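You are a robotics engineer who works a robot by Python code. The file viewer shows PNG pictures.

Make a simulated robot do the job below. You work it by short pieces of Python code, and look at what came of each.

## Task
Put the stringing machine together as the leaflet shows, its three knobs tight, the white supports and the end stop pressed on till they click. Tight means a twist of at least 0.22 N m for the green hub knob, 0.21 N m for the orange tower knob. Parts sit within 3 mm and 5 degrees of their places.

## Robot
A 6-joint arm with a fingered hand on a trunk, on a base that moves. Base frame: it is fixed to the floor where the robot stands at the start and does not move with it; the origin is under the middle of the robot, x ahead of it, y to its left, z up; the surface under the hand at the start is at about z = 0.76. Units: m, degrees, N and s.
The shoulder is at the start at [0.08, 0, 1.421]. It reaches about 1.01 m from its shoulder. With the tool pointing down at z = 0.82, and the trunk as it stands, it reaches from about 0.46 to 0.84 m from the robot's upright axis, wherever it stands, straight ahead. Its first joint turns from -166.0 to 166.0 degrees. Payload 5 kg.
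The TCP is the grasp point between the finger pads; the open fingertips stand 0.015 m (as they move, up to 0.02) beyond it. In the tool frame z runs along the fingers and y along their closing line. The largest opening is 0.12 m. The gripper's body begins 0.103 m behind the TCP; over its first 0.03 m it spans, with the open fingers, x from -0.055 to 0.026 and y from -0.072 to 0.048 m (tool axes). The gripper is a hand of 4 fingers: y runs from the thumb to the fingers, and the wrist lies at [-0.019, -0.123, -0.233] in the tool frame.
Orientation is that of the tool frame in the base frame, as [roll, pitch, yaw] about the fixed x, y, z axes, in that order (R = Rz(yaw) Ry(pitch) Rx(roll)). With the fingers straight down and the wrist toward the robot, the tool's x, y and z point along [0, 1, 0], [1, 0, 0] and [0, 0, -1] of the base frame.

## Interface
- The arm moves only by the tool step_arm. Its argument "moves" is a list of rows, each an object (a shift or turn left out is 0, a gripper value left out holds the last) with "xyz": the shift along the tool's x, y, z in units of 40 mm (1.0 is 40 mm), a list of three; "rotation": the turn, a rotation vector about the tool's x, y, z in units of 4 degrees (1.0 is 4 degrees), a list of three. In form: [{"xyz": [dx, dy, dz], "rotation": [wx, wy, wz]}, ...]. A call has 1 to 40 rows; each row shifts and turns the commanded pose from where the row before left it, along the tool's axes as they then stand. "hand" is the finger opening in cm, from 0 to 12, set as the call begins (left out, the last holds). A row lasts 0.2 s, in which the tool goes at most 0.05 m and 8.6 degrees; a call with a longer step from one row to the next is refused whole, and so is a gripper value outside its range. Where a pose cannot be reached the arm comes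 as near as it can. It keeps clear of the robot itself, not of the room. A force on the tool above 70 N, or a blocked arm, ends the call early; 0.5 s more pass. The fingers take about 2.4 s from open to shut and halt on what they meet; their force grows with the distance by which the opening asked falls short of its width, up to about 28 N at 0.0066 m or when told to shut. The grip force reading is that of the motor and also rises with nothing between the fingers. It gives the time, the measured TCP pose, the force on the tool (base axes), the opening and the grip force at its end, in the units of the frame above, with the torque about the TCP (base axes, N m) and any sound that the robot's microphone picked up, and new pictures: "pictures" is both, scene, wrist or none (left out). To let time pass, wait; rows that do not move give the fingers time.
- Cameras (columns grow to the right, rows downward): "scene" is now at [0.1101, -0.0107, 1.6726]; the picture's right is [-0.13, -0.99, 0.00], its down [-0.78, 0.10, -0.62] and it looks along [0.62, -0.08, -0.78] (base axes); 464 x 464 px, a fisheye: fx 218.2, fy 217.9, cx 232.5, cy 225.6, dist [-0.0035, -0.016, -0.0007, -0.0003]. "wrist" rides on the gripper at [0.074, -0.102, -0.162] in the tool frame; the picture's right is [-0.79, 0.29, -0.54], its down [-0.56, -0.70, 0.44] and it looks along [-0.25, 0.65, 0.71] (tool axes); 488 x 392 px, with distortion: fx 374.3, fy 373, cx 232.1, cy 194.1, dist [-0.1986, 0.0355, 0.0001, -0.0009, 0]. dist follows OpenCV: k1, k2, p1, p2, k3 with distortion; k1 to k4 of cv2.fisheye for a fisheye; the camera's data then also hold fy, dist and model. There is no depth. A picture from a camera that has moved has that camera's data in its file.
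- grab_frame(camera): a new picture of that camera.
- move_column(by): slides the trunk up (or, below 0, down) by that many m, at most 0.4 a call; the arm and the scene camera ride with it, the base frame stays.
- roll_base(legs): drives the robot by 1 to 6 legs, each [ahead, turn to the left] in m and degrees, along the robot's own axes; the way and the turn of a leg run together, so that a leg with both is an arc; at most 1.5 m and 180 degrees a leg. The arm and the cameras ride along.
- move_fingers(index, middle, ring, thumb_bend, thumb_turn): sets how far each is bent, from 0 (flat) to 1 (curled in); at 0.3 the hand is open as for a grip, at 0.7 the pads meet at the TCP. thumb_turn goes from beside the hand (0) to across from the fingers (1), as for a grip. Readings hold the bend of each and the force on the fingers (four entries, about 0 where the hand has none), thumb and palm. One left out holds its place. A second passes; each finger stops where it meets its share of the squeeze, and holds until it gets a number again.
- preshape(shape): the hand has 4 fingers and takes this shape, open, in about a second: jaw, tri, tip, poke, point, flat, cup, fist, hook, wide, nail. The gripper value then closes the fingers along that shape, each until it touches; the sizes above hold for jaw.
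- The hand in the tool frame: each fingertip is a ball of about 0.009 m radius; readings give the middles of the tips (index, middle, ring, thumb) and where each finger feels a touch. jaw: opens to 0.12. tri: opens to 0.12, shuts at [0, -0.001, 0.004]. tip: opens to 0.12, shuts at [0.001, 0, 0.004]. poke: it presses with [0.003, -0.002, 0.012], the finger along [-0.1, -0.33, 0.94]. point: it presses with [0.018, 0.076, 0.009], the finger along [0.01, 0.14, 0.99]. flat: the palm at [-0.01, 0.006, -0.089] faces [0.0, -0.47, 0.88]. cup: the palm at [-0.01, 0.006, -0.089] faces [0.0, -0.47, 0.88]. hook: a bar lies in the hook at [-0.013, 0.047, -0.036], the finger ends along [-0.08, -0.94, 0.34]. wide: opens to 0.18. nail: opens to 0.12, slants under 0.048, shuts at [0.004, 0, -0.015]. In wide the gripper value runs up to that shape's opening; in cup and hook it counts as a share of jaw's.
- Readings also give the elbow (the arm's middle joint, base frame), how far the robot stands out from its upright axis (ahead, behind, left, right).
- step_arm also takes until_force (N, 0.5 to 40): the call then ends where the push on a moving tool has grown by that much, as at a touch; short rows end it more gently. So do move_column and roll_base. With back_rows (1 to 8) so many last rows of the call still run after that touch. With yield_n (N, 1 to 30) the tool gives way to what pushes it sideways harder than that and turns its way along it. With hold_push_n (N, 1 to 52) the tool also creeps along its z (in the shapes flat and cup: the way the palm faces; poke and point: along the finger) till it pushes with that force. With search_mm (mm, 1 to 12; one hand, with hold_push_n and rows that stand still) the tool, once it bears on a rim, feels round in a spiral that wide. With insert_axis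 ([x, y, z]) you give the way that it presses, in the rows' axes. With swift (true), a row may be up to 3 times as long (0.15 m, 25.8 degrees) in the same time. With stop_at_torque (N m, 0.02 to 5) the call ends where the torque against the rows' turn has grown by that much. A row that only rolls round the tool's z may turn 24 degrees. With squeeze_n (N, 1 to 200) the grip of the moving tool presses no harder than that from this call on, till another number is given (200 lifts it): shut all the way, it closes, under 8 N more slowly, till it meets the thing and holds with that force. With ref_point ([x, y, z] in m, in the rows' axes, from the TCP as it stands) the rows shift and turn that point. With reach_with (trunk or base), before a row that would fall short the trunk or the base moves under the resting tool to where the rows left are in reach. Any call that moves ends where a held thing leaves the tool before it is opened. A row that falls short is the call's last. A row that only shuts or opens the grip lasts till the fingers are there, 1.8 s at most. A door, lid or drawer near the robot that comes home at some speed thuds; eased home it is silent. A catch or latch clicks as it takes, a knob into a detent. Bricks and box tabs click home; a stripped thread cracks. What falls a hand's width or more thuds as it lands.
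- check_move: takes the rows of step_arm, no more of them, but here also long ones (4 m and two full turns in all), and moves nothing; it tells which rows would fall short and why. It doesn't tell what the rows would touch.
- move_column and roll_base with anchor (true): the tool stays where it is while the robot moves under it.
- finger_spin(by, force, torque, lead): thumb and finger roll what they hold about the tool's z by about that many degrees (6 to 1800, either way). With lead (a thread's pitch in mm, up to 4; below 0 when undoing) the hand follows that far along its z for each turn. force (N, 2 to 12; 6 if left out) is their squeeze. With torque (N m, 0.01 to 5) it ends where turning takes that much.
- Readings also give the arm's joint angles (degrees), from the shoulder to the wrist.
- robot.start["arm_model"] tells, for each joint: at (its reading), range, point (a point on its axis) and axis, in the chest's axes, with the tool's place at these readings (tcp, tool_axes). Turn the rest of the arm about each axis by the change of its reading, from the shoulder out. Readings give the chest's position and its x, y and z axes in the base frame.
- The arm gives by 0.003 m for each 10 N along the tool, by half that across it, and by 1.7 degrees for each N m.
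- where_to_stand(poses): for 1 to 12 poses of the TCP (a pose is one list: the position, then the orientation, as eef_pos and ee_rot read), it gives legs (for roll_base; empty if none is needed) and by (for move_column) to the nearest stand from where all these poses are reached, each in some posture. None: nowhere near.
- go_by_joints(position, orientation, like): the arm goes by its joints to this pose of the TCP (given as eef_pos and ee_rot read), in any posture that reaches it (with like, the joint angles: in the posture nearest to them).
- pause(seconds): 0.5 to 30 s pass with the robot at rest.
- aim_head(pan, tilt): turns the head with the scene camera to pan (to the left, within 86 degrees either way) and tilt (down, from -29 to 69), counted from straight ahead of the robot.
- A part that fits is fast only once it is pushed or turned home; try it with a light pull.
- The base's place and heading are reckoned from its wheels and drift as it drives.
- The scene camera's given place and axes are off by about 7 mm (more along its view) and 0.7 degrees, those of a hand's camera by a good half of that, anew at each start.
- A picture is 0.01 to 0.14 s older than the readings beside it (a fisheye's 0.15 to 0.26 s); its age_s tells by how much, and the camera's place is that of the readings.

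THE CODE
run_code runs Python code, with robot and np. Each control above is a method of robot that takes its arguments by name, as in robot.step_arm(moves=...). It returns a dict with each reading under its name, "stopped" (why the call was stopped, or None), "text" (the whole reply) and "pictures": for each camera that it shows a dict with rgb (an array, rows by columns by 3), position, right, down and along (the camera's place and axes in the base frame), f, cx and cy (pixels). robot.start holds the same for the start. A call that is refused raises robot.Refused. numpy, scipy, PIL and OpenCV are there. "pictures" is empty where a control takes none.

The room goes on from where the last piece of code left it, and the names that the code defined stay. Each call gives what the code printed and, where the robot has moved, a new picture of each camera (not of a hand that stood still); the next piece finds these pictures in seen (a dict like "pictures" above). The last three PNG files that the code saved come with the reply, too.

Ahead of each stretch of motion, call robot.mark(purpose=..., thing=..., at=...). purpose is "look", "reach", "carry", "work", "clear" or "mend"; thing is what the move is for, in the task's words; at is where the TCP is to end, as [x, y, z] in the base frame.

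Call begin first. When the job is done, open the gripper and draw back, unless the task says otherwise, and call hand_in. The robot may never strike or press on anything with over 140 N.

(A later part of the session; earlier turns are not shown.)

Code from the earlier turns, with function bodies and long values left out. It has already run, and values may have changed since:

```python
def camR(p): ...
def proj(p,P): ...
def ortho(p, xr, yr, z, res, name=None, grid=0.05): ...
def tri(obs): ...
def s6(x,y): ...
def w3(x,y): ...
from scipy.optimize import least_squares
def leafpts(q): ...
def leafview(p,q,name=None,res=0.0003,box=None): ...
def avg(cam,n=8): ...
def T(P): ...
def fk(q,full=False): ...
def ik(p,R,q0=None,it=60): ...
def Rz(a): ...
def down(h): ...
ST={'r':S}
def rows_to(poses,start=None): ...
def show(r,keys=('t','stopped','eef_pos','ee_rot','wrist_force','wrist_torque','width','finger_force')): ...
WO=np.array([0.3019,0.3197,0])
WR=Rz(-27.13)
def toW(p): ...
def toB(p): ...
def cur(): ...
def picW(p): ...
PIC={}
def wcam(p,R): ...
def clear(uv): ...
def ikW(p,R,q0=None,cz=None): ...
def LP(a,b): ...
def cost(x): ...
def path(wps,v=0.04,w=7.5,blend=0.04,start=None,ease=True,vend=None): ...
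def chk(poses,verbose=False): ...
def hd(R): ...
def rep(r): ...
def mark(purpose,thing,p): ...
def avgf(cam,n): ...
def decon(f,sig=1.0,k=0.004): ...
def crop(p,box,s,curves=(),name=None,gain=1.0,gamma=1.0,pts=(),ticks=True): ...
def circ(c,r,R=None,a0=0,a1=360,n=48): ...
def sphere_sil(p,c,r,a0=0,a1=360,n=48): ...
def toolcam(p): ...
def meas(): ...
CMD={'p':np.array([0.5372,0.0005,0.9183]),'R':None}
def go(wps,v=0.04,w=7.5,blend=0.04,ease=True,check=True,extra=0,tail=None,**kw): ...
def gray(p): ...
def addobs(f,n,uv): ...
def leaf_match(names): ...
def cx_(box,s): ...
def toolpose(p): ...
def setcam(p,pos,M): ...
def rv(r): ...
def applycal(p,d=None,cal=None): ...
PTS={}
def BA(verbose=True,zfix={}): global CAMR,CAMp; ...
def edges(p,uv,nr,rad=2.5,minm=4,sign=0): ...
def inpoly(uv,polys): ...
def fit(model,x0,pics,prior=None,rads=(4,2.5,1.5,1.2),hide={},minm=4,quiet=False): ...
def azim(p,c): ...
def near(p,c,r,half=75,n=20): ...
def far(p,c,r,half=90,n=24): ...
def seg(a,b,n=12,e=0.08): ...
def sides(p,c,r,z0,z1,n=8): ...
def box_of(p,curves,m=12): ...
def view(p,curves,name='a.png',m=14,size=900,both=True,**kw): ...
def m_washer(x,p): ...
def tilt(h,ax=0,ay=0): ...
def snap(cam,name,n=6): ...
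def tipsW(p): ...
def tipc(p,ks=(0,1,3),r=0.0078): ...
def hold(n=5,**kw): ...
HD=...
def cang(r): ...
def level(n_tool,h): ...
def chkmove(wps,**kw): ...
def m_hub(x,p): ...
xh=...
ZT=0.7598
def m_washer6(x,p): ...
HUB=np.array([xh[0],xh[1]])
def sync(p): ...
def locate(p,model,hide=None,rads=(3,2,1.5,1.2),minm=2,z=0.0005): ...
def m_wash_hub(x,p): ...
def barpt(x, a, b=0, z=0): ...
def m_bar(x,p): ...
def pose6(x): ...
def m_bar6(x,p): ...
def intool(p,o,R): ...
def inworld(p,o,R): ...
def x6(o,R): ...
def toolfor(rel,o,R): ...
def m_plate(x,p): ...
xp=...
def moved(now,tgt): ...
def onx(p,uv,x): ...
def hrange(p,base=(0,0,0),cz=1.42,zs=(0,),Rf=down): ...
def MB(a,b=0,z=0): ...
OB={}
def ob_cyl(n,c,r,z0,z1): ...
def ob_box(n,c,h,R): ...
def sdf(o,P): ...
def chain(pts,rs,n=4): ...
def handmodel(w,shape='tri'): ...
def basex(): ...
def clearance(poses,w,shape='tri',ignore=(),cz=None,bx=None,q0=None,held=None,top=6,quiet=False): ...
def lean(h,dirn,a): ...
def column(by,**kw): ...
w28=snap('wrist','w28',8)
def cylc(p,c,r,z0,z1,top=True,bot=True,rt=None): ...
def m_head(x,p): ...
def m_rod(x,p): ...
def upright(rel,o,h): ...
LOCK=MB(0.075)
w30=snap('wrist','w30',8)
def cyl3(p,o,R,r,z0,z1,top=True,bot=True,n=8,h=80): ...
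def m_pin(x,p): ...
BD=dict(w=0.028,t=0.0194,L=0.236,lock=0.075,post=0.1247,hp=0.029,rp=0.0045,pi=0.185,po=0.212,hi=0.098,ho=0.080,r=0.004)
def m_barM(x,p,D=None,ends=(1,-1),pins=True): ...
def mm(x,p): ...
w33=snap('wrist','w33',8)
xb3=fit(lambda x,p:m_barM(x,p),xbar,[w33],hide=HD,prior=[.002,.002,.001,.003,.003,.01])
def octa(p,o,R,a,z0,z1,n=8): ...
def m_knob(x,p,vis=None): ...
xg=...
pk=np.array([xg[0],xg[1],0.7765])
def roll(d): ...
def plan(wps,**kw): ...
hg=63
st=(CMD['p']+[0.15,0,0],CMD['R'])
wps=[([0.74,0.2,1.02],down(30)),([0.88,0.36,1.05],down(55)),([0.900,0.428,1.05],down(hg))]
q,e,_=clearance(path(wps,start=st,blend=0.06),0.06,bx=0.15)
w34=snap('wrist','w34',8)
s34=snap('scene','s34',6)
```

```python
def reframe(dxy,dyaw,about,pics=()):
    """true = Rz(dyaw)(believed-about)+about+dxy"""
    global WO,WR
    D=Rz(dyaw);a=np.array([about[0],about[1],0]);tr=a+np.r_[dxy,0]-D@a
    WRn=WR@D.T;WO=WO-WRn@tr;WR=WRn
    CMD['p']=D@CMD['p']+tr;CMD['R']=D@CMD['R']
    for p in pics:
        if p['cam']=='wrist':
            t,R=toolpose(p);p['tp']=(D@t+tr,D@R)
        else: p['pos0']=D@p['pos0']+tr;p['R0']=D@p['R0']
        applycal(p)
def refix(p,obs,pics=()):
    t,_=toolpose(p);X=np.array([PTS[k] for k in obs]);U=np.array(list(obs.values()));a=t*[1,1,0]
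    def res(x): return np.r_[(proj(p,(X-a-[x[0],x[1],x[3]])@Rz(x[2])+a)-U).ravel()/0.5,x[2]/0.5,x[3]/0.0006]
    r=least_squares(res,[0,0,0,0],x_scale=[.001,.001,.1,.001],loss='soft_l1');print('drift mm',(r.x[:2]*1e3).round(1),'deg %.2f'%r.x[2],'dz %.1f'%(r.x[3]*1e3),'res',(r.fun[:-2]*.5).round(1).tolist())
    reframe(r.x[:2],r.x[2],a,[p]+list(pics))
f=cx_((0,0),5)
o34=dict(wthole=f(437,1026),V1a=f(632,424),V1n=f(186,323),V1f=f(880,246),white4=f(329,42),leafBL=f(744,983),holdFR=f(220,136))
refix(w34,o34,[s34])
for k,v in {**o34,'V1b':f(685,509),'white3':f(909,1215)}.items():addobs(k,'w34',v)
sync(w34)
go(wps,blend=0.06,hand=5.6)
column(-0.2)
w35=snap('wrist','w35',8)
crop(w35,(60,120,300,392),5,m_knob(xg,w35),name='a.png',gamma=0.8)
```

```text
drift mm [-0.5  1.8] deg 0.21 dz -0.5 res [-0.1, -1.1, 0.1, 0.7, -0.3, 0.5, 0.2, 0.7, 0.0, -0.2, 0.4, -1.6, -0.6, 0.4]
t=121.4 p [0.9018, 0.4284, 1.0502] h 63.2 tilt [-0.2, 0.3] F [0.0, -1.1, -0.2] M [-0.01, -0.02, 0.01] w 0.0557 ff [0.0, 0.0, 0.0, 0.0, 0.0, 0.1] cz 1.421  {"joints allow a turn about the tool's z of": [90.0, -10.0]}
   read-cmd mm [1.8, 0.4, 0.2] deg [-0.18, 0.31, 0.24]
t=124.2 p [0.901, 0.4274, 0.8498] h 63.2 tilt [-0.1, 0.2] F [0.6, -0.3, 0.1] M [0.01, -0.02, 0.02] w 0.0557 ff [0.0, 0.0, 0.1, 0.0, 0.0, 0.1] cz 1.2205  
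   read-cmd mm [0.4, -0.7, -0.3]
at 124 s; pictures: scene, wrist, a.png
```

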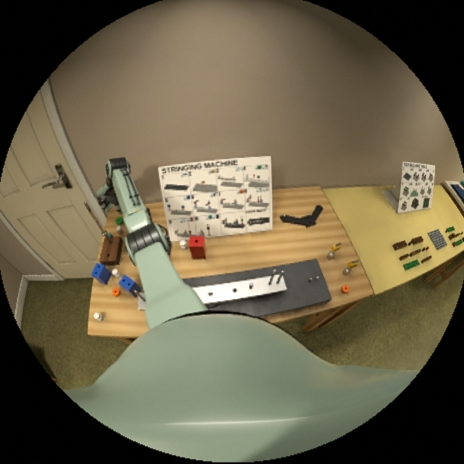

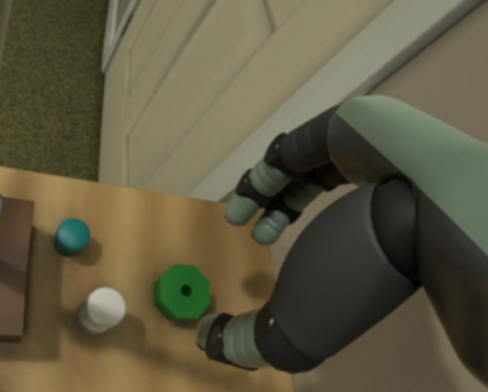

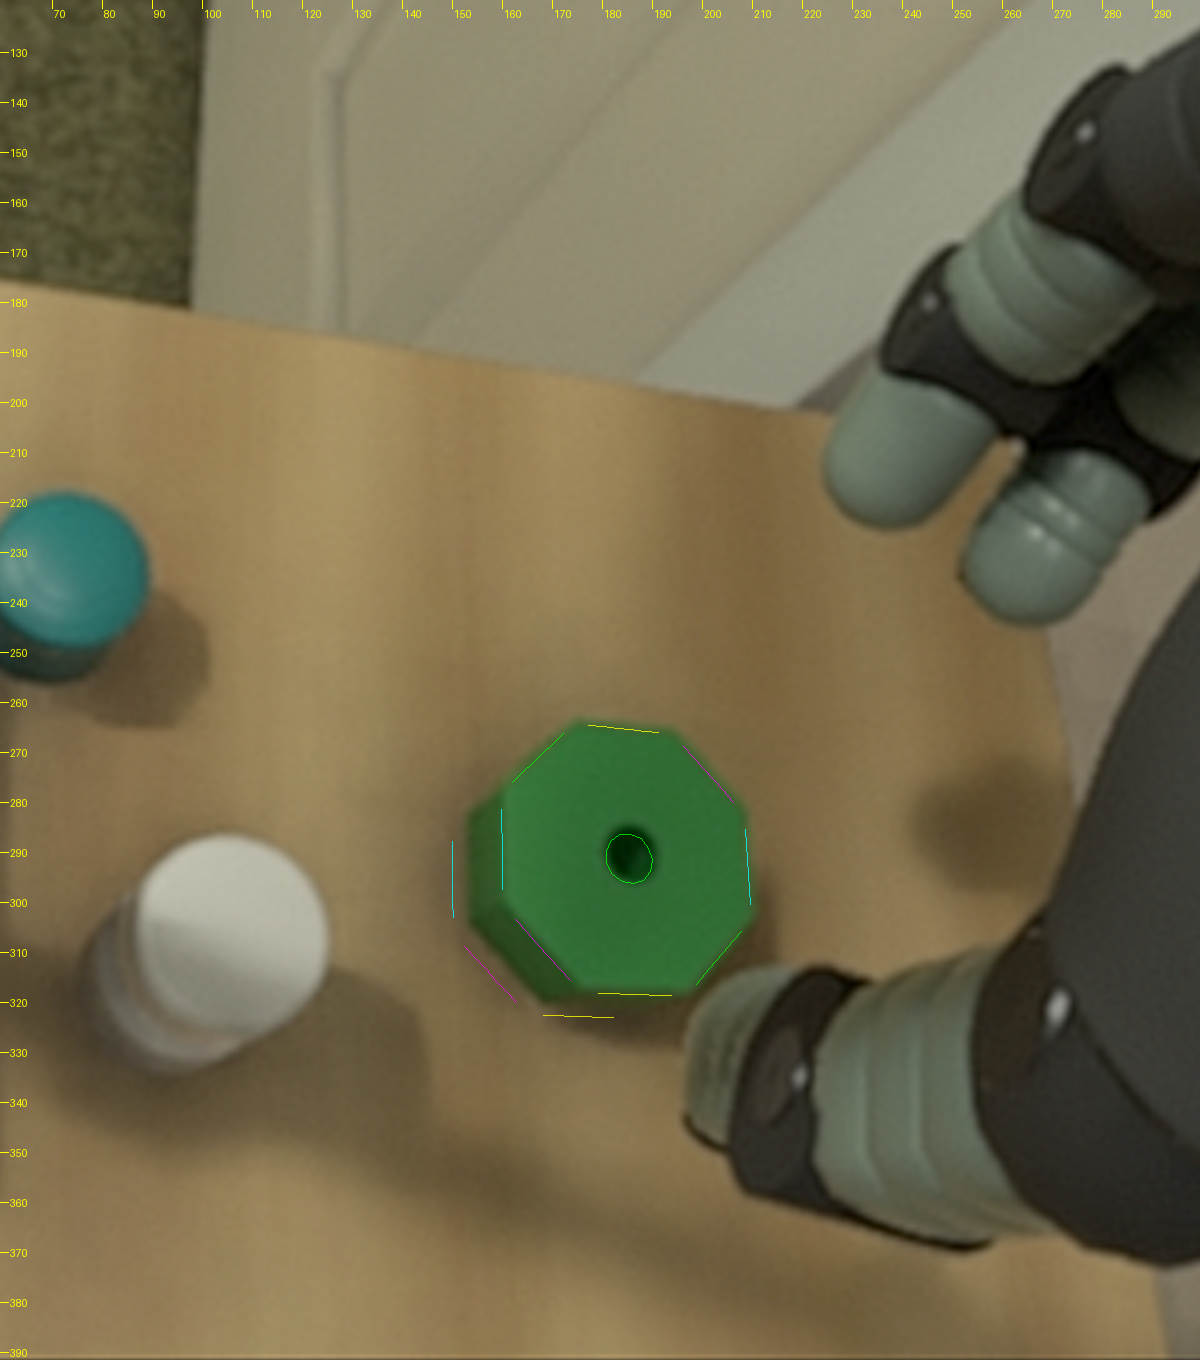

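```python
def m_knob6(x,p,K,az0=None):
    o,R=pose6(x);t_,b_,v_=octa(p,o,R,K['a'],K['z0'],K['z1'])
    return t_+[b_[k] for k in K['vis']]+[circ(o+R@[0,0,K['z1']],K['rh'],R,n=16)]
def visflats(p,o,R,n=8):
    cl=R.T@(p['position']-o);az=np.arctan2(cl[1],cl[0]);return [k for k in range(n) if np.cos(k*2*np.pi/n-az)>0.45]
def mk(x,p):
    K=dict(a=x[3],z0=x[4],z1=x[5],rh=x[6],vis=visflats(p,np.r_[xg[:2],ZT],Rz(-0.8)));return m_knob6([x[0],x[1],ZT,0,0,x[2]],p,K)
x=fit(mk,[xg[0],xg[1],xg[2],0.0193,0.005,0.0186,0.0037],[w35,w28,w30],prior=[.003,.003,.1,.002,.003,.002,.001],hide={'w35':[[(194,392),(194,322),(210,310),(260,305),(260,392)]]},rads=(2,1.5,1.2))
KG=dict(a=x[3],z0=x[4],z1=x[5],rh=x[6]);xg6=np.array([x[0],x[1],ZT,0,0,x[2]])
KG['vis']=visflats(w35,*pose6(xg6))
d=locate(w35,lambda p:m_knob6(xg6,p,KG),hide=[[(194,392),(194,322),(210,310),(260,305),(260,392)]],z=0.0002)
addobs('green','w35',proj(w35,np.r_[xg6[:2],ZT+KG['z1']]+d));addobs('white4','w35',cx_((60,120),5)(233,933))
sync(w35)
Rg=down(56);pg=np.array([xg6[0]+d[0],xg6[1]+d[1],0.7768])-Rg@[0,0.001,0]
wps=[(pg+[0,0,0.03],Rg),(pg,Rg)]
clearance(plan(wps,v=0.01,blend=0.01),0.056,ignore=['green'])
go(wps,v=0.018,blend=0.01)
r=hold(2,hand=0,squeeze_n=14);print(r['fingertips'])
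w36=snap('wrist','w36',8)
crop(w36,(170,190,310,370),5,m_knob6(xg6,w36,KG),name='a.png',gamma=0.7)
```

```text
fit [0.9032, 0.4324, -0.0089, 0.0194, 0.0048, 0.0187, 0.0039] sd(e-3) [0.1, 0.05, 9.83, 0.04, 0.2, 0.11, 0.07] n 227 med px 0.20
fit [0.0002, 0.0001, 0.0001] sd(e-3) [0.11, 0.07, 0.19] n 79 med px 0.08
ik err 0.0000 elbow x 0.40 q [-27.0, 55.0, 40.0, 19.0, -63.0, -33.0] min margin 38 step 1 | table-finger 3mm@9, white4-thumb 18mm@9, rod-camera 19mm@9, wall-palm 38mm@6, pin_iL-arm 47mm@7, collar-camera 65mm@9
t=125.9 p [0.9034, 0.4322, 0.7773] h 56.0 tilt [0.2, -0.1] F [0.8, 0.2, 0.3] M [-0.02, -0.0, 0.02] w 0.0557 ff [0.0, 0.1, 0.1, 0.0, 0.0, 0.0] cz 1.2204  {"joints allow a turn about the tool's z of": [80.0, -10.0]}
   read-cmd mm [0.6, 0.5, 0.5] deg [0.17, -0.11, 0.04]
t=128.0 p [0.9034, 0.4322, 0.7775] h 56.0 tilt [0.2, -0.2] F [1.1, -0.6, 0.7] M [0.0, -0.01, 0.0] w 0.0329 ff [6.7, 6.2, 0.1, 0.0, 13.1, 0.0] cz 1.2204  {'mean force': [0.15, 0.1, 0.05], 'touch': [[0.0099, 0.0187, 0.0056], [-0.0094, 0.0184, 0.0042], None, [0.0011, -0.0207, 0.0037]], "joints allow a turn about the tool's z of": [80.0, -10.0]}
[[0.0109, 0.0251, 0.0047], [-0.0121, 0.0244, 0.004], [-0.0331, -0.0077, -0.0742], [-0.0002, -0.0269, 0.0026]]
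at 128 s; pictures: scene, wrist, a.png
```

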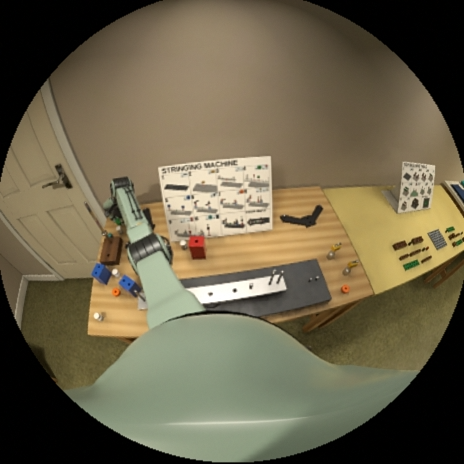

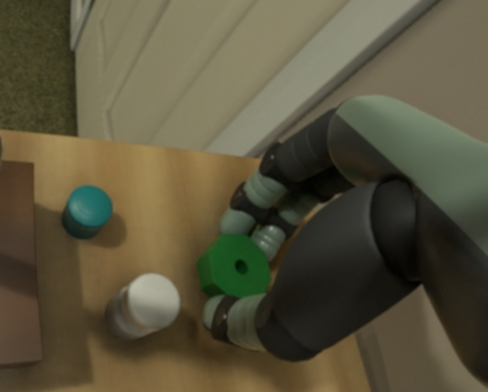

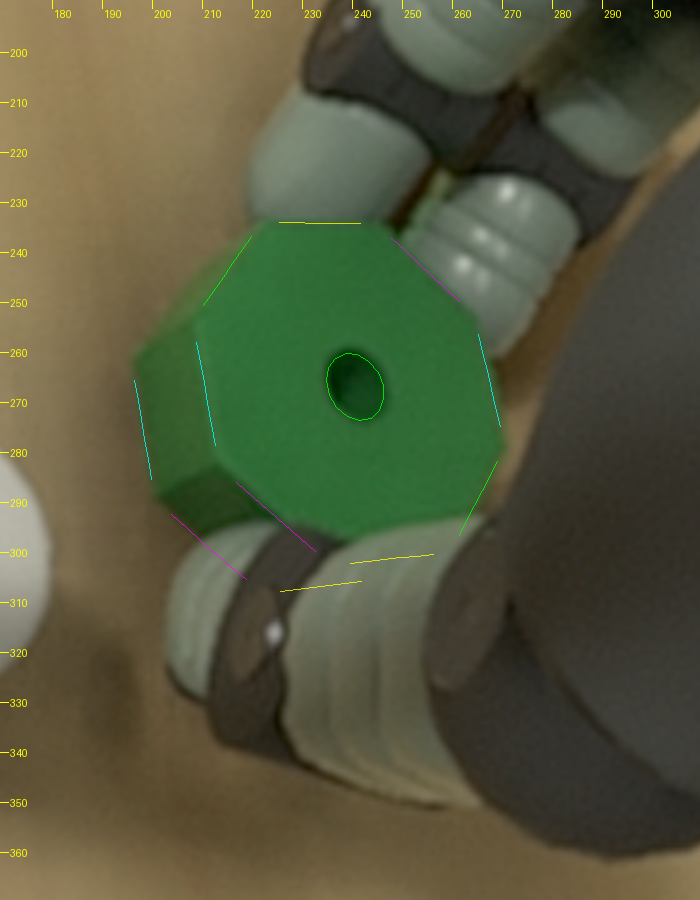

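```python
TH_=[[(199,392),(199,305),(212,291),(236,291),(264,290),(274,262),(400,262),(400,392)]]
KG['vis']=[k for k in visflats(w36,*pose6(xg6))]
x=fit(lambda x,p:m_knob6(x,p,KG),xg6,[w36],prior=[.003,.003,.0005,.005,.005,.1],hide={'w36':TH_},minm=2)
knob_t=intool(w36,*pose6(x));print(knob_t[0]);del OB['green']
T=upright(knob_t,[*HUB,0.885],55)
mark('carry','green hub knob',T[0]+[0,0,-0.028])
column(0.2)
wps=[([0.86,0.30,1.0],down(56)),([0.67,0.07,0.97],down(55))]
clearance(plan(wps,blend=0.06),0.035)
go(wps,blend=0.06)
roll(-0.15)
wps=[(T[0]+[0.004,0.01,0.03],T[1]),T]
clearance(plan(wps),0.035)
go(wps,v=0.025,blend=0.02)
w37=snap('wrist','w37',10)
crop(w37,(0,60,320,392),4,m_barM(xb3,w37),name='a.png',gamma=0.8)
```

```text
fit [0.903, 0.4325, 0.7604, 0.0, -0.0049, -0.0222] sd(e-3) [0.3, 0.17, 0.38, 4.51, 4.21, 14.98] n 56 med px 0.10
[0.00013657 0.00034518 0.01698625]
t=131.0 p [0.9029, 0.4322, 0.978] h 56.0 tilt [0.2, -0.2] F [-0.6, -0.5, 0.5] M [-0.01, 0.02, 0.03] w 0.0329 ff [6.6, 6.2, 0.1, 0.0, 13.0, 0.1] cz 1.4196  {'touch': [[0.0107, 0.0184, 0.0049], [-0.0091, 0.0183, 0.0035], None, [0.0, -0.0199, 0.0032]]}
   read-cmd mm [-0.1, 0.3, 1.0]
ik err 0.0000 elbow x 0.18 q [6.0, 8.0, 120.0, 33.0, -106.0, -46.0] min margin 9 step 11 | wall-palm 43mm@0, leaflet-curled 71mm@6, rod-thumb 95mm@0, block-finger 106mm@13, collar-thumb 147mm@0, pin_iL-arm 155mm@5
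t=134.1 p [0.6683, 0.071, 0.9695] h 54.7 tilt [0.3, -0.3] F [0.3, -0.2, -0.4] M [0.0, 0.0, 0.01] w 0.0329 ff [6.6, 6.2, 0.0, 0.0, 12.7, 0.1] cz 1.4197  {'touch': [[0.0099, 0.0183, 0.0052], [-0.0087, 0.0175, 0.0035], None, [0.0012, -0.0196, 0.0033]], "joints allow a turn about the tool's z of": [110.0, -20.0]}
   read-cmd mm [-1.7, 1.0, -0.5] deg [0.27, -0.31, -0.26]
t=135.4 p [0.5159, 0.0703, 0.9706] h 54.7 tilt [0.1, -0.6] F [-1.0, -0.1, 0.9] M [-0.01, -0.09, -0.01] w 0.0329 ff [6.7, 6.1, 0.0, 0.1, 12.9, 0.0] cz 1.4202  {'touch': [[0.01, 0.0192, 0.0054], [-0.0086, 0.0176, 0.0038], None, [0.0009, -0.02, 0.003]]}
base [-5.8000e-03 -7.0000e-04  1.4202e+00] [0.3, 0.321, -26.8]
ik err 0.0000 elbow x 0.14 q [13.0, 3.0, 113.0, 35.0, -100.0, -57.0] min margin 11 step 4 | stud-thumb 36mm@4, redpin-finger 43mm@4, bar-finger 47mm@4, postL-finger 88mm@4, plate-finger 89mm@4, postR-thumb 93mm@4
t=136.9 p [0.5027, 0.0245, 0.8988] h 54.6 tilt [0.3, 0.1] F [0.1, -0.0, 0.1] M [-0.01, 0.06, -0.02] w 0.0329 ff [6.8, 6.1, 0.1, 0.0, 12.8, 0.1] cz 1.4199  {'touch': [[0.0109, 0.0194, 0.0046], [-0.0087, 0.0186, 0.004], None, [0.0009, -0.02, 0.003]], "joints allow a turn about the tool's z of": [130.0, -30.0]}
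   read-cmd mm [1.7, 1.3, -3.2] deg [0.15, -0.05, -0.36]
at 137 s; pictures: scene, wrist, a.png
```

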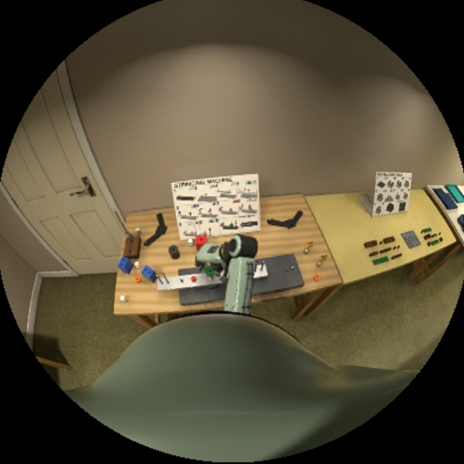

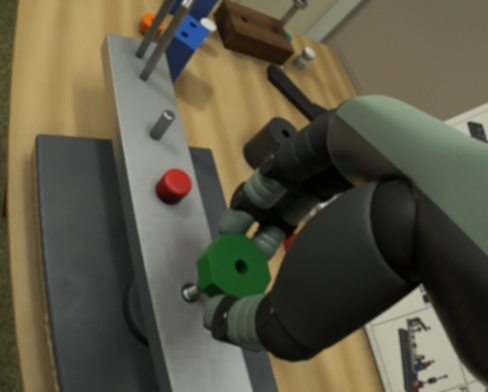

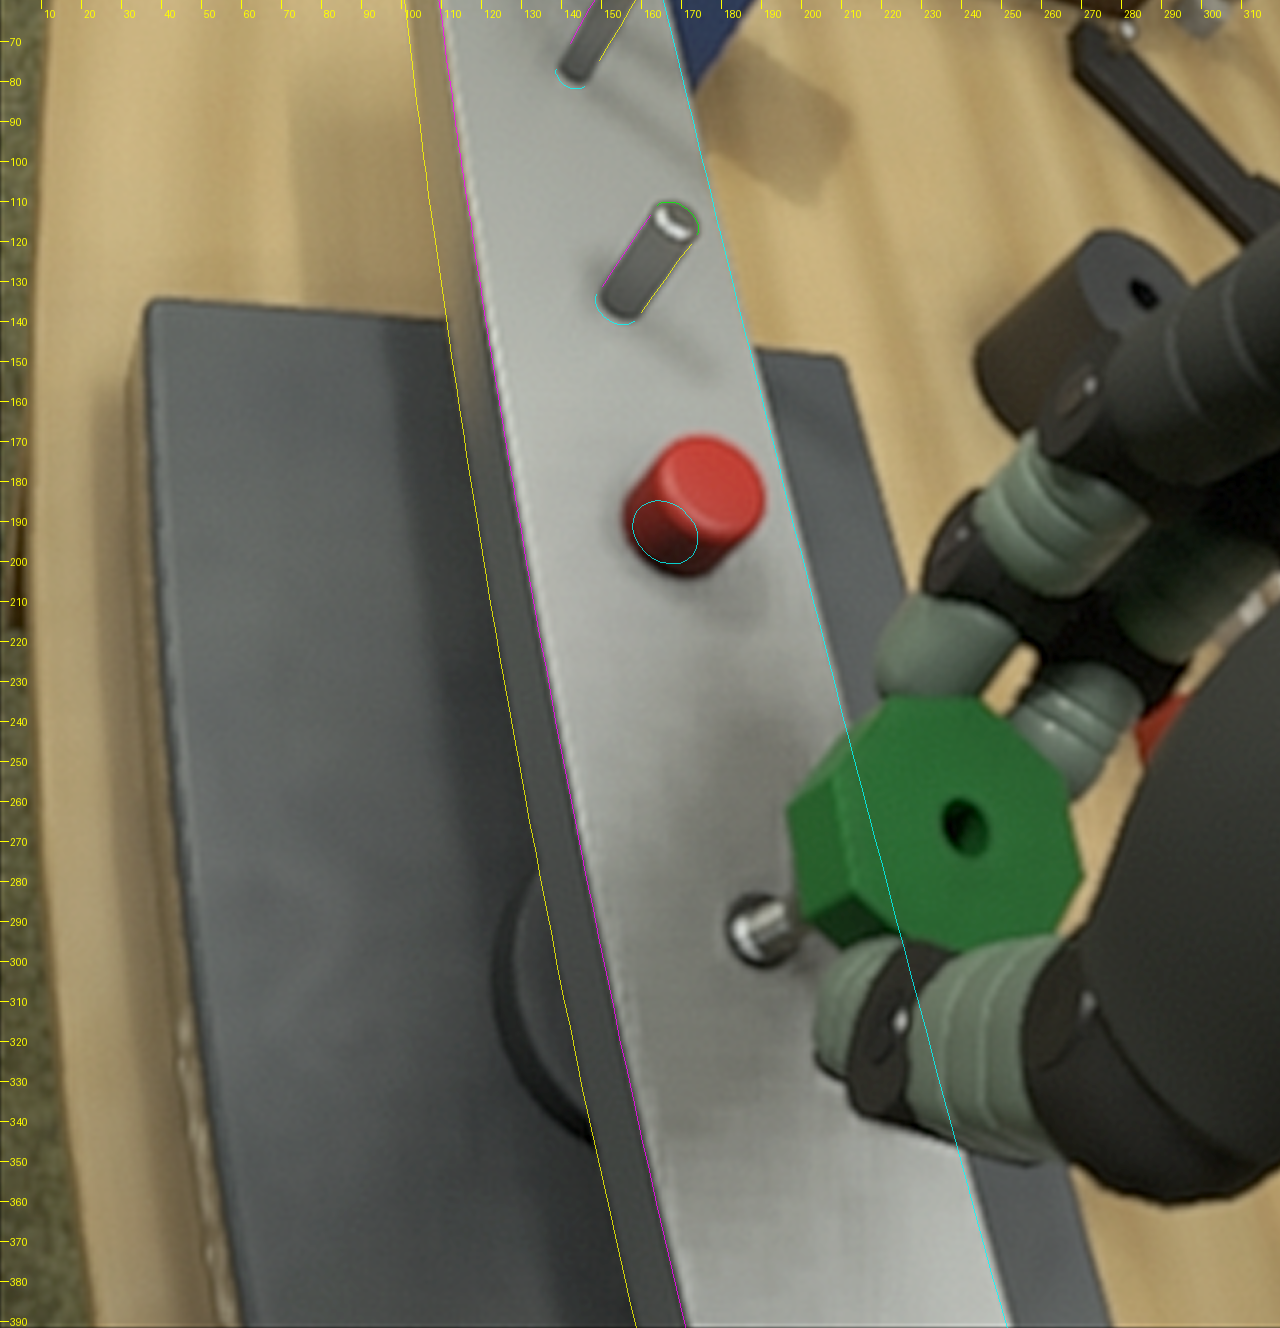

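```python
def m_plate6(x,p):
    a=np.r_[HUB,0];return [(c_-a)@Rz(np.degrees(x[2])).T+a+[x[0],x[1],x[3]] for c_ in m_plate(xp,p)+[m_hub(xh,p)[1]]]
HK=[(193,262),(218,228),(218,210),(238,175),(262,150),(335,100),(360,92),(395,97),(488,145),(488,392),(440,330),(415,290),(340,335),(300,364),(262,352),(210,340),(198,320)]
BARP=[(100,30),(168,30),(255,392),(156,392)]
x=fit(m_plate6,[0,0,0,0],[w37],hide={'w37':[HK,BARP]},prior=[.004,.004,.01,.0005],minm=2.5)
reframe(-x[:2],-np.degrees(x[2]),HUB,[w37])
HD['w37']=[HK,[(152,185),(170,165),(195,180),(175,208)]]
def m_bar2(x,p): o,R=pose6(x);return m_barM(x,p)+[circ(o+R@[0,0,BD['t']],0.0066,R,azim(p,HUB)-100,azim(p,HUB)+100,16)]
xb3=fit(m_bar2,xb3,[w37],hide=HD,prior=[.002,.002,.001,.003,.003,.01]);print('bar yaw',np.degrees(xb3[5]))
o,R=pose6(xb3);hole=o+R@[0,0.075,BD['t']]
xx=fit(lambda x,p:cyl3(p,hole+x,np.eye(3),0.0103,0.0012,0.0177),[0,0,0],[w37,w33],prior=[.0006,.0006,.005])
x=fit(lambda x,p:m_knob6(x,p,KG),x6(*inworld(w37,*knob_t)),[w37],prior=[.001,.001,.0007,.03,.03,.1],hide={'w37':TH_},minm=2);print(intool(w37,*pose6(x))[0],np.degrees(x[3:]))
kn=pose6(x)
xs=fit(lambda x,p:cyl3(p,np.r_[x,0.845],np.eye(3),0.0035,0,0.012,top=False,bot=False),HUB,[w37],hide={'w37':[HK]},prior=[.001,.001])
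crop(w37,(165,225,285,325),9,m_knob6(x,w37,KG)+m_bar2(xb3,w37)[-1:]+cyl3(w37,np.r_[HUB,0.845],np.eye(3),0.0035,0,0.012),name='a.png',gamma=0.8)
```

```text
fit [0.0004, 0.0006, 0.0048, 0.0007] sd(e-3) [0.06, 0.12, 0.6, 0.14] n 107 med px 0.13
fit [0.5002, 0.0238, 0.8232, 0.002, -0.003, 0.0418] sd(e-3) [0.12, 0.1, 0.23, 1.06, 1.16, 0.53] n 315 med px 0.18
bar yaw 2.3939736457385785
fit [0.0008, 0.0001, -0.0008] sd(e-3) [0.06, 0.04, 0.1] n 112 med px 0.28
fit [0.5016, 0.0235, 0.8832, -0.0008, -0.0042, -0.0505] sd(e-3) [0.37, 0.23, 0.42, 9.89, 6.73, 14.41] n 55 med px 0.17
[ 3.16783012e-04 -9.78236719e-05  1.64600159e-02] [-0.04851032 -0.2400848  -2.89579754]
fit [0.5009, 0.0235] sd(e-3) [0.94, 0.35] n 6 med px 0.26
at 137 s; pictures: a.png
```

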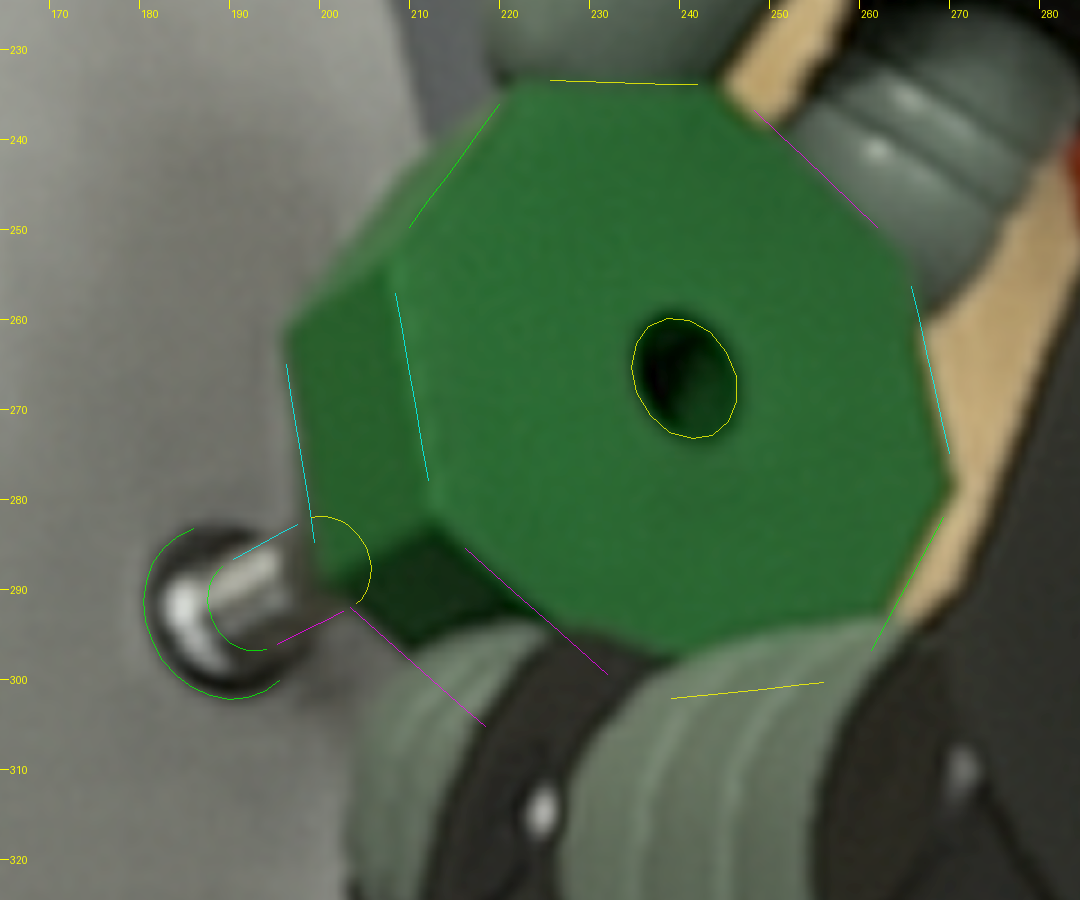

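```python
sync(w37)
A=moved(kn,([*HUB,0.863],Rz(np.degrees(x[5]))))
go([A],v=0.008)
r=go([(CMD['p']+[0,0,-0.016],None)],v=0.002,ease=False,until_force=3)
w38=snap('wrist','w38',8)
o,R=inworld(w38,*intool(w37,*kn));print('knob bottom',o)
x=fit(lambda x,p:m_knob6(x,p,KG),x6(o,R),[w38],prior=[.001,.001,.0007,.03,.03,.1],hide={'w38':TH_},minm=2);print(intool(w38,*pose6(x))[0],np.degrees(x[3:]))
```

```text
t=138.2 p [0.5022, 0.0226, 0.8803] h 54.4 tilt [0.4, 0.7] F [0.3, -0.3, 0.0] M [-0.0, -0.01, 0.01] w 0.0323 ff [6.5, 6.3, 0.0, 0.0, 12.5, 0.1] cz 1.4199  {'touch': [[0.0102, 0.0191, 0.0048], [-0.0089, 0.0182, 0.0044], None, [0.0001, -0.0201, 0.0029]], "joints allow a turn about the tool's z of": [130.0, -30.0]}
   read-cmd mm [0.7, -0.8, 0.8] deg [0.06, 0.25, -0.09]
t=140.7 p [0.5021, 0.0227, 0.8663] h 54.4 tilt [0.4, 0.6] F [1.1, -0.2, 0.8] M [0.06, -0.04, 0.05] w 0.0318 ff [6.9, 6.2, 0.0, 0.0, 12.6, 0.0] cz 1.4198 STOP:stopped in row 8: the force on the tool changed by as much as was asked; the commanded pose now lies on the row's line, as far along as the tool got {'touch': [[0.01, 0.0196, 0.0054], [-0.0069, 0.0183, 0.0047], None, [0.0009, -0.0199, 0.0033]], "joints allow a turn about the tool's z of": [140.0, -40.0], 'stopped in row 8': "the force on the tool changed by as much as was asked; the commanded pose now lies on the row's line, as far along as the tool got"}
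knob bottom [0.5011137  0.02325167 0.84945319]
fit [0.5007, 0.0231, 0.8499, 0.0002, -0.0052, -0.0577] sd(e-3) [0.36, 0.27, 0.45, 11.47, 8.05, 14.9] n 52 med px 0.12
[ 0.00062822 -0.00046363  0.01603774] [ 0.01313015 -0.29579359 -3.30796595]
at 141 s; pictures: scene, wrist
```

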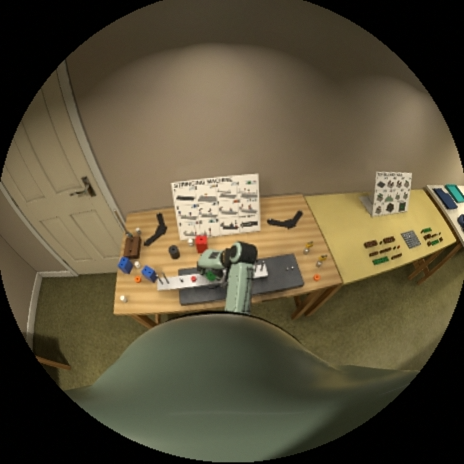

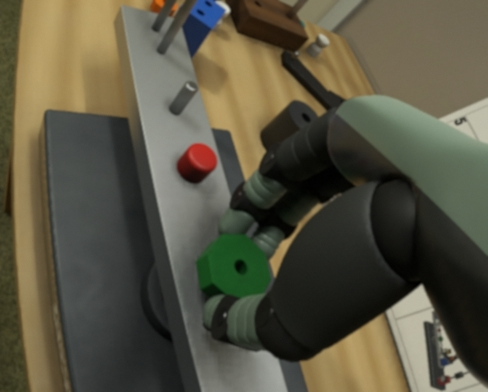

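```python
def turn_rows(c,ang,step=8,st=None,dz=0):
    p,R=st or (CMD['p'],CMD['R']);n=int(np.ceil(abs(ang)/step));c=np.array([c[0],c[1],0])
    return [(c+Rz(ang*k/n)@(p-c)+[0,0,dz*k/n],Rz(ang*k/n)@R) for k in range(1,n+1)]
mark('work','green hub knob',CMD['p']+[0,0,-0.008])
t,R=toolpose(w38);ax=CMD['p']+(x[:3]-t)
poses=turn_rows(ax,-50,7)
r=rep(robot.step_arm(moves=rows_to(poses,(CMD['p'],CMD['R'])),hold_push_n=3,stop_at_torque=0.15));CMD['p'],CMD['R']=cur()
w39=snap('wrist','w39',6)
o,R=inworld(w39,*intool(w38,*pose6(x)))
x=fit(lambda x,p:m_knob6(x,p,KG),x6(o,R),[w39],prior=[.001,.001,.0007,.03,.03,.1],hide={'w39':TH_},minm=2);print(intool(w39,*pose6(x))[0],np.degrees(x[3:]))
```

```text
t=142.8 p [0.5003, 0.0229, 0.865] h 4.7 tilt [0.8, 0.2] F [-0.3, -0.0, 3.2] M [0.02, -0.04, 0.03] w 0.032 ff [7.1, 6.1, 0.1, 0.0, 13.1, 0.0] cz 1.4199  {'touch': [[0.0097, 0.0189, 0.0053], [-0.0087, 0.0169, 0.0058], None, [0.0018, -0.0194, 0.0029]], "joints allow a turn about the tool's z of": [90.0, -90.0]}
fit [0.4999, 0.0239, 0.849, 0.002, 0.0001, -0.9185] sd(e-3) [0.37, 0.22, 0.43, 8.89, 7.96, 13.59] n 56 med px 0.10
[ 0.00098659 -0.00050012  0.01613602] [ 1.14820782e-01  3.02767776e-03 -5.26255198e+01]
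at 143 s; pictures: scene, wrist
```

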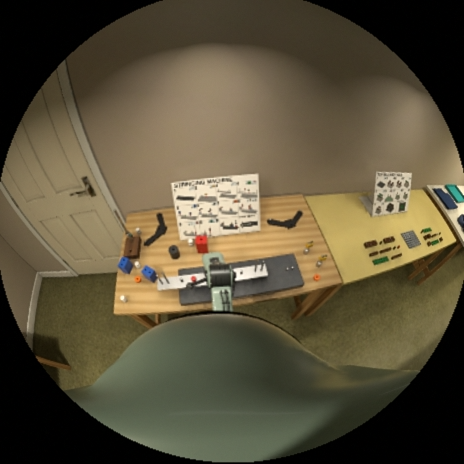

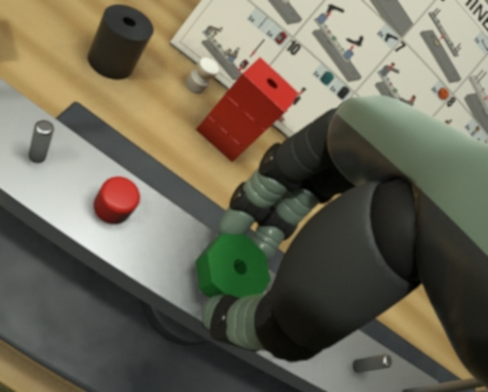

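```python
t,R=toolpose(w39);kax=x[:3].copy()
hold(1,hand=5.2)
go([(CMD['p']+[0,0,0.034],down(8))],v=0.02)
rep(robot.preshape(shape='tip'))
Rs=down(8);ps=np.array([kax[0],kax[1],0.8662])-Rs@[0.001,0,0]
r=go([(ps+[0,0,0.02],Rs),(ps,Rs)],v=0.005,hand=5.0,ease=False,blend=0.002);print(r['fingertips'])
w40=snap('wrist','w40',6)
def knobfit(p,c,K,hide,yaw0=None,prior=(.002,.002,.003),quiet=False):
    best=None
    for a in (np.arange(0,45,9) if yaw0 is None else [yaw0]):
        K['vis']=visflats(p,np.asarray(c),Rz(a))
        x=fit(lambda x,q:m_knob6(x,q,K),[*c,0,0,np.radians(a)],[p],prior=[*prior,.01,.01,.2],hide={p['name']:hide},minm=2,quiet=True,rads=(3,2,1.5,1.2))
        cs=[proj(p,c_) for c_ in m_knob6(x,p,K)];uv=np.vstack(cs);tt=np.vstack([np.gradient(c_,axis=0) for c_ in cs]);tt/=np.linalg.norm(tt,axis=1,keepdims=True)
        off,ok,m=edges(p,uv,np.c_[tt[:,1],-tt[:,0]],1.0,2);ok&=~inpoly(uv,hide);sc_=np.sum(ok*np.exp(-(off/0.35)**2))
        if best is None or sc_>best[0]:best=(sc_,x,list(K['vis']))
    K['vis']=best[2];print('knob',best[1][:3].round(4),np.degrees(best[1][3:]).round(1),'score %.0f'%best[0]);return best[1]
THO=[[(195,392),(195,318),(210,305),(236,305),(262,300),(274,262),(400,262),(400,392)]]
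xk=knobfit(w40,kax,KG,THO);t,R=toolpose(w40);print(R.T@(xk[:3]-t))
view(w40,m_knob6(xk,w40,KG),size=600,m=30,gamma=0.8)
```

```text
t=144.3 p [0.5019, 0.0218, 0.8643] h 4.7 tilt [0.7, 0.3] F [-0.1, 0.6, 0.1] M [-0.01, -0.05, 0.02] w 0.0516 ff [0.0, 0.0, 0.0, 0.0, 0.0, 0.0] cz 1.4199  {'mean force': [0.28, -0.06, 1.02], "joints allow a turn about the tool's z of": [90.0, -90.0]}
t=145.6 p [0.5009, 0.0219, 0.8981] h 8.0 tilt [-0.2, 0.2] F [-0.2, 0.7, -0.4] M [-0.01, 0.03, -0.02] w 0.0517 ff [0.1, 0.1, 0.0, 0.0, 0.0, 0.1] cz 1.4199  {"joints allow a turn about the tool's z of": [80.0, -80.0]}
   read-cmd mm [0.6, -0.9, -0.9] deg [-0.23, 0.17, -0.03]
t=146.5 p [0.5006, 0.0219, 0.8981] h 8.0 tilt [-0.2, 0.2] F [-0.2, -0.2, 0.5] M [0.04, 0.02, 0.02] w 0.1067 ff [0.0, 0.0, 0.0, 0.0, 0.0, 0.0] cz 1.4199  
t=148.4 p [0.5005, 0.0225, 0.8659] h 8.0 tilt [-0.2, 0.2] F [0.5, -1.0, 0.3] M [0.01, 0.0, 0.0] w 0.0489 ff [0.0, 0.0, 0.1, 0.1, 0.1, 0.0] cz 1.4199  {"joints allow a turn about the tool's z of": [90.0, -80.0]}
   read-cmd mm [0.4, -0.4, -0.3] deg [-0.23, 0.17, -0.03]
[[-0.0002, 0.0326, 0.005], [-0.0122, -0.0049, -0.0561], [-0.0324, -0.0076, -0.065], [0.0005, -0.0352, 0.0036]]
knob [0.5002 0.0229 0.8489] [-0.3 -0.1 -8.3] score 53
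[-6.20535555e-05  3.24339510e-04  1.71075153e-02]
at 148 s; pictures: scene, wrist, a.png
```

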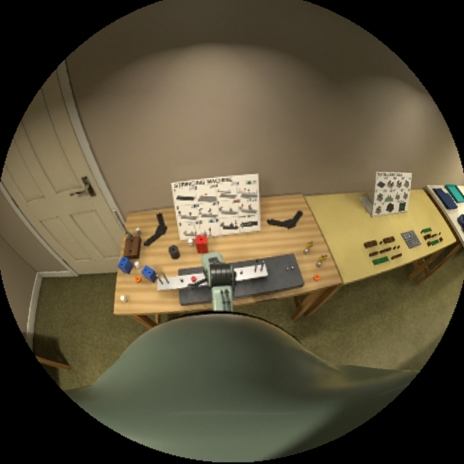

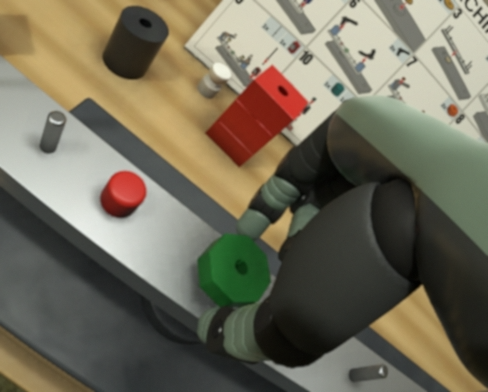

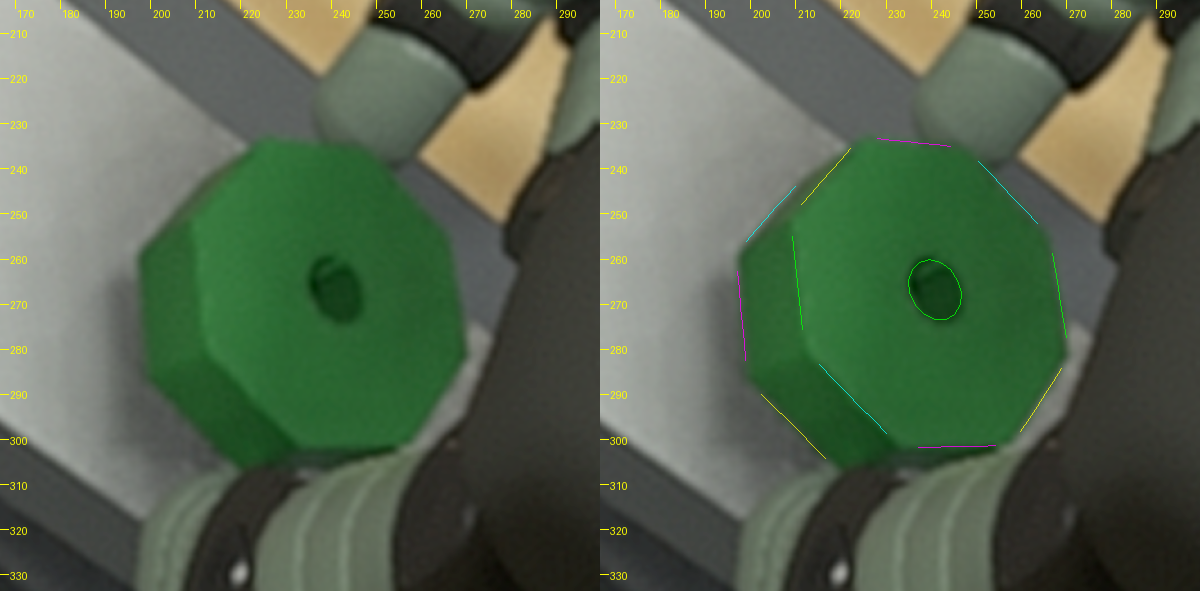

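```python
r=rep(robot.finger_spin(by=720,force=6,torque=0.15,lead=1.25));CMD['p'],CMD['R']=cur()
print(r['text'][-700:])
w41=snap('wrist','w41',6)
xk=knobfit(w41,[*xk[:2],0.8465],KG,THO,prior=(.0008,.0008,.004));t,R=toolpose(w41);print(R.T@(xk[:3]-t))
view(w41,m_knob6(xk,w41,KG),size=600,m=30,gamma=0.8)
```

```text
t=188.7 p [0.5009, 0.0225, 0.8634] h 8.0 tilt [-0.2, 0.1] F [0.3, -0.6, 0.3] M [-0.01, -0.04, 0.02] w 0.0423 ff [0.0, 0.1, 0.0, 0.0, 0.0, 0.0] cz 1.4199  {'mean force': [-0.17, 0.07, 0.02], 'fingers rolled': 721.0, 'strokes': 19}
ce: [-0.17, 0.07, 0.02]
wrist_torque: [-0.03, -0.03, 0.02]
width: 0.0423
finger_force: 0.1
shape: tip
bend: [0.55, 0.95, 0.97, 0.6, 1.0]
finger forces: [0.0, 0.1, 0.0, 0.0, 0.0, 0.0]
fingertips: [[0.0094, 0.0311, 0.0054], [-0.0112, -0.0036, -0.06], [-0.0335, -0.007, -0.07], [-0.0094, -0.0298, 0.0046]]
joint angles: [2.7, -9.5, 0.0, 120.4, 6.4, -74.6, -10.3]
elbow: [0.3468, 0.2973, 1.0129]
trunk travel left (down, up): [-0.699, 0.141]
robot x, y, heading: [0.3, 0.321, -26.8]
stands out: [0.561, 0.296, 0.338, 0.338]
chest position: [0.3007, 0.3193, 1.4199]
chest axes: [[0.8918, -0.4525, 0.0], [0.4525, 0.8918, 0.0], [0.0, 0.0, 1.0]]
head pan, tilt: [-7.6, 51.5]
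fingers rolled: 721.0
strokes: 19
knob [0.5009 0.0229 0.8446] [-0.5 -0.  -6.6] score 50
[0.00031492 0.00037314 0.01861969]
at 189 s; pictures: scene, wrist, a.png
```

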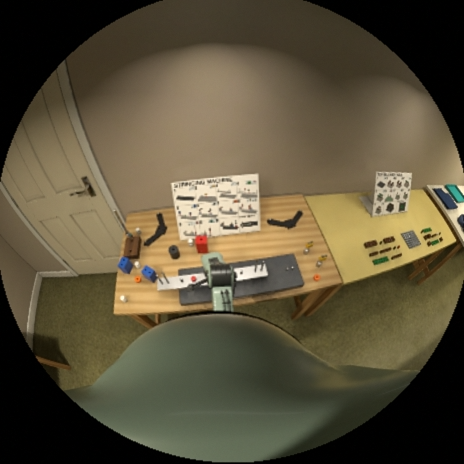

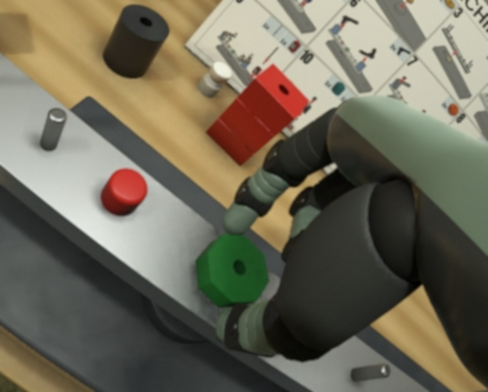

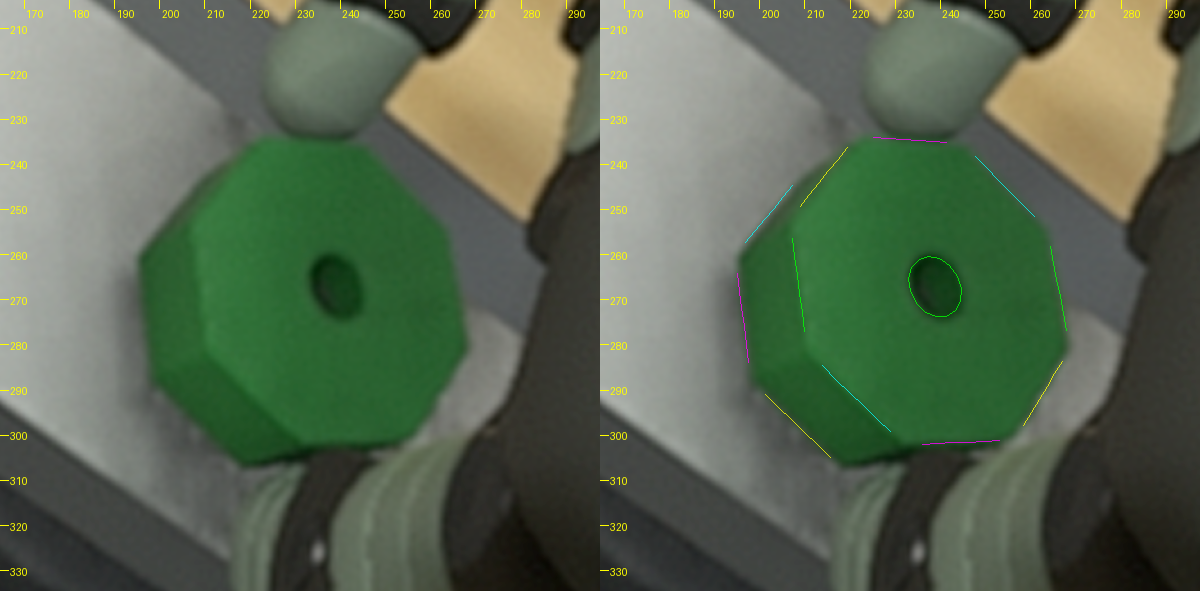

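```python
r=rep(robot.finger_spin(by=800,force=8,torque=0.30,lead=2.0));CMD['p'],CMD['R']=cur()
print(r['text'][-400:])
w42=snap('wrist','w42',6)
xk=knobfit(w42,[*xk[:2],0.842],KG,THO,prior=(.0008,.0008,.004));t,R=toolpose(w42);print(R.T@(xk[:3]-t))
view(w42,m_knob6(xk,w42,KG),size=600,m=30,gamma=0.8)
```

```text
t=228.6 p [0.5011, 0.0236, 0.861] h -39.8 tilt [0.1, 0.0] F [0.6, -0.1, -0.7] M [0.01, -0.0, -0.02] w 0.0487 ff [0.0, 0.0, 0.0, 0.0, 0.0, 0.1] cz 1.4199 STOP:the twist at the wrist rose to the torque asked for {'mean force': [-0.08, -0.18, 0.08], 'fingers rolled': 403.0, 'strokes': 12}
lbow: [0.3654, 0.2841, 1.0086]
trunk travel left (down, up): [-0.699, 0.141]
robot x, y, heading: [0.3, 0.321, -26.8]
stands out: [0.558, 0.296, 0.338, 0.338]
chest position: [0.3007, 0.3193, 1.4199]
chest axes: [[0.8918, -0.4525, 0.0], [0.4525, 0.8918, 0.0], [0.0, 0.0, 1.0]]
head pan, tilt: [-7.6, 51.5]
fingers rolled: 403.0
strokes: 12
stopped: the twist at the wrist rose to the torque asked for
knob [0.5002 0.0234 0.8429] [ 0.2  0.2 -2.3] score 44
[-0.00050569 -0.000613    0.01784318]
at 229 s; pictures: scene, wrist, a.png
```

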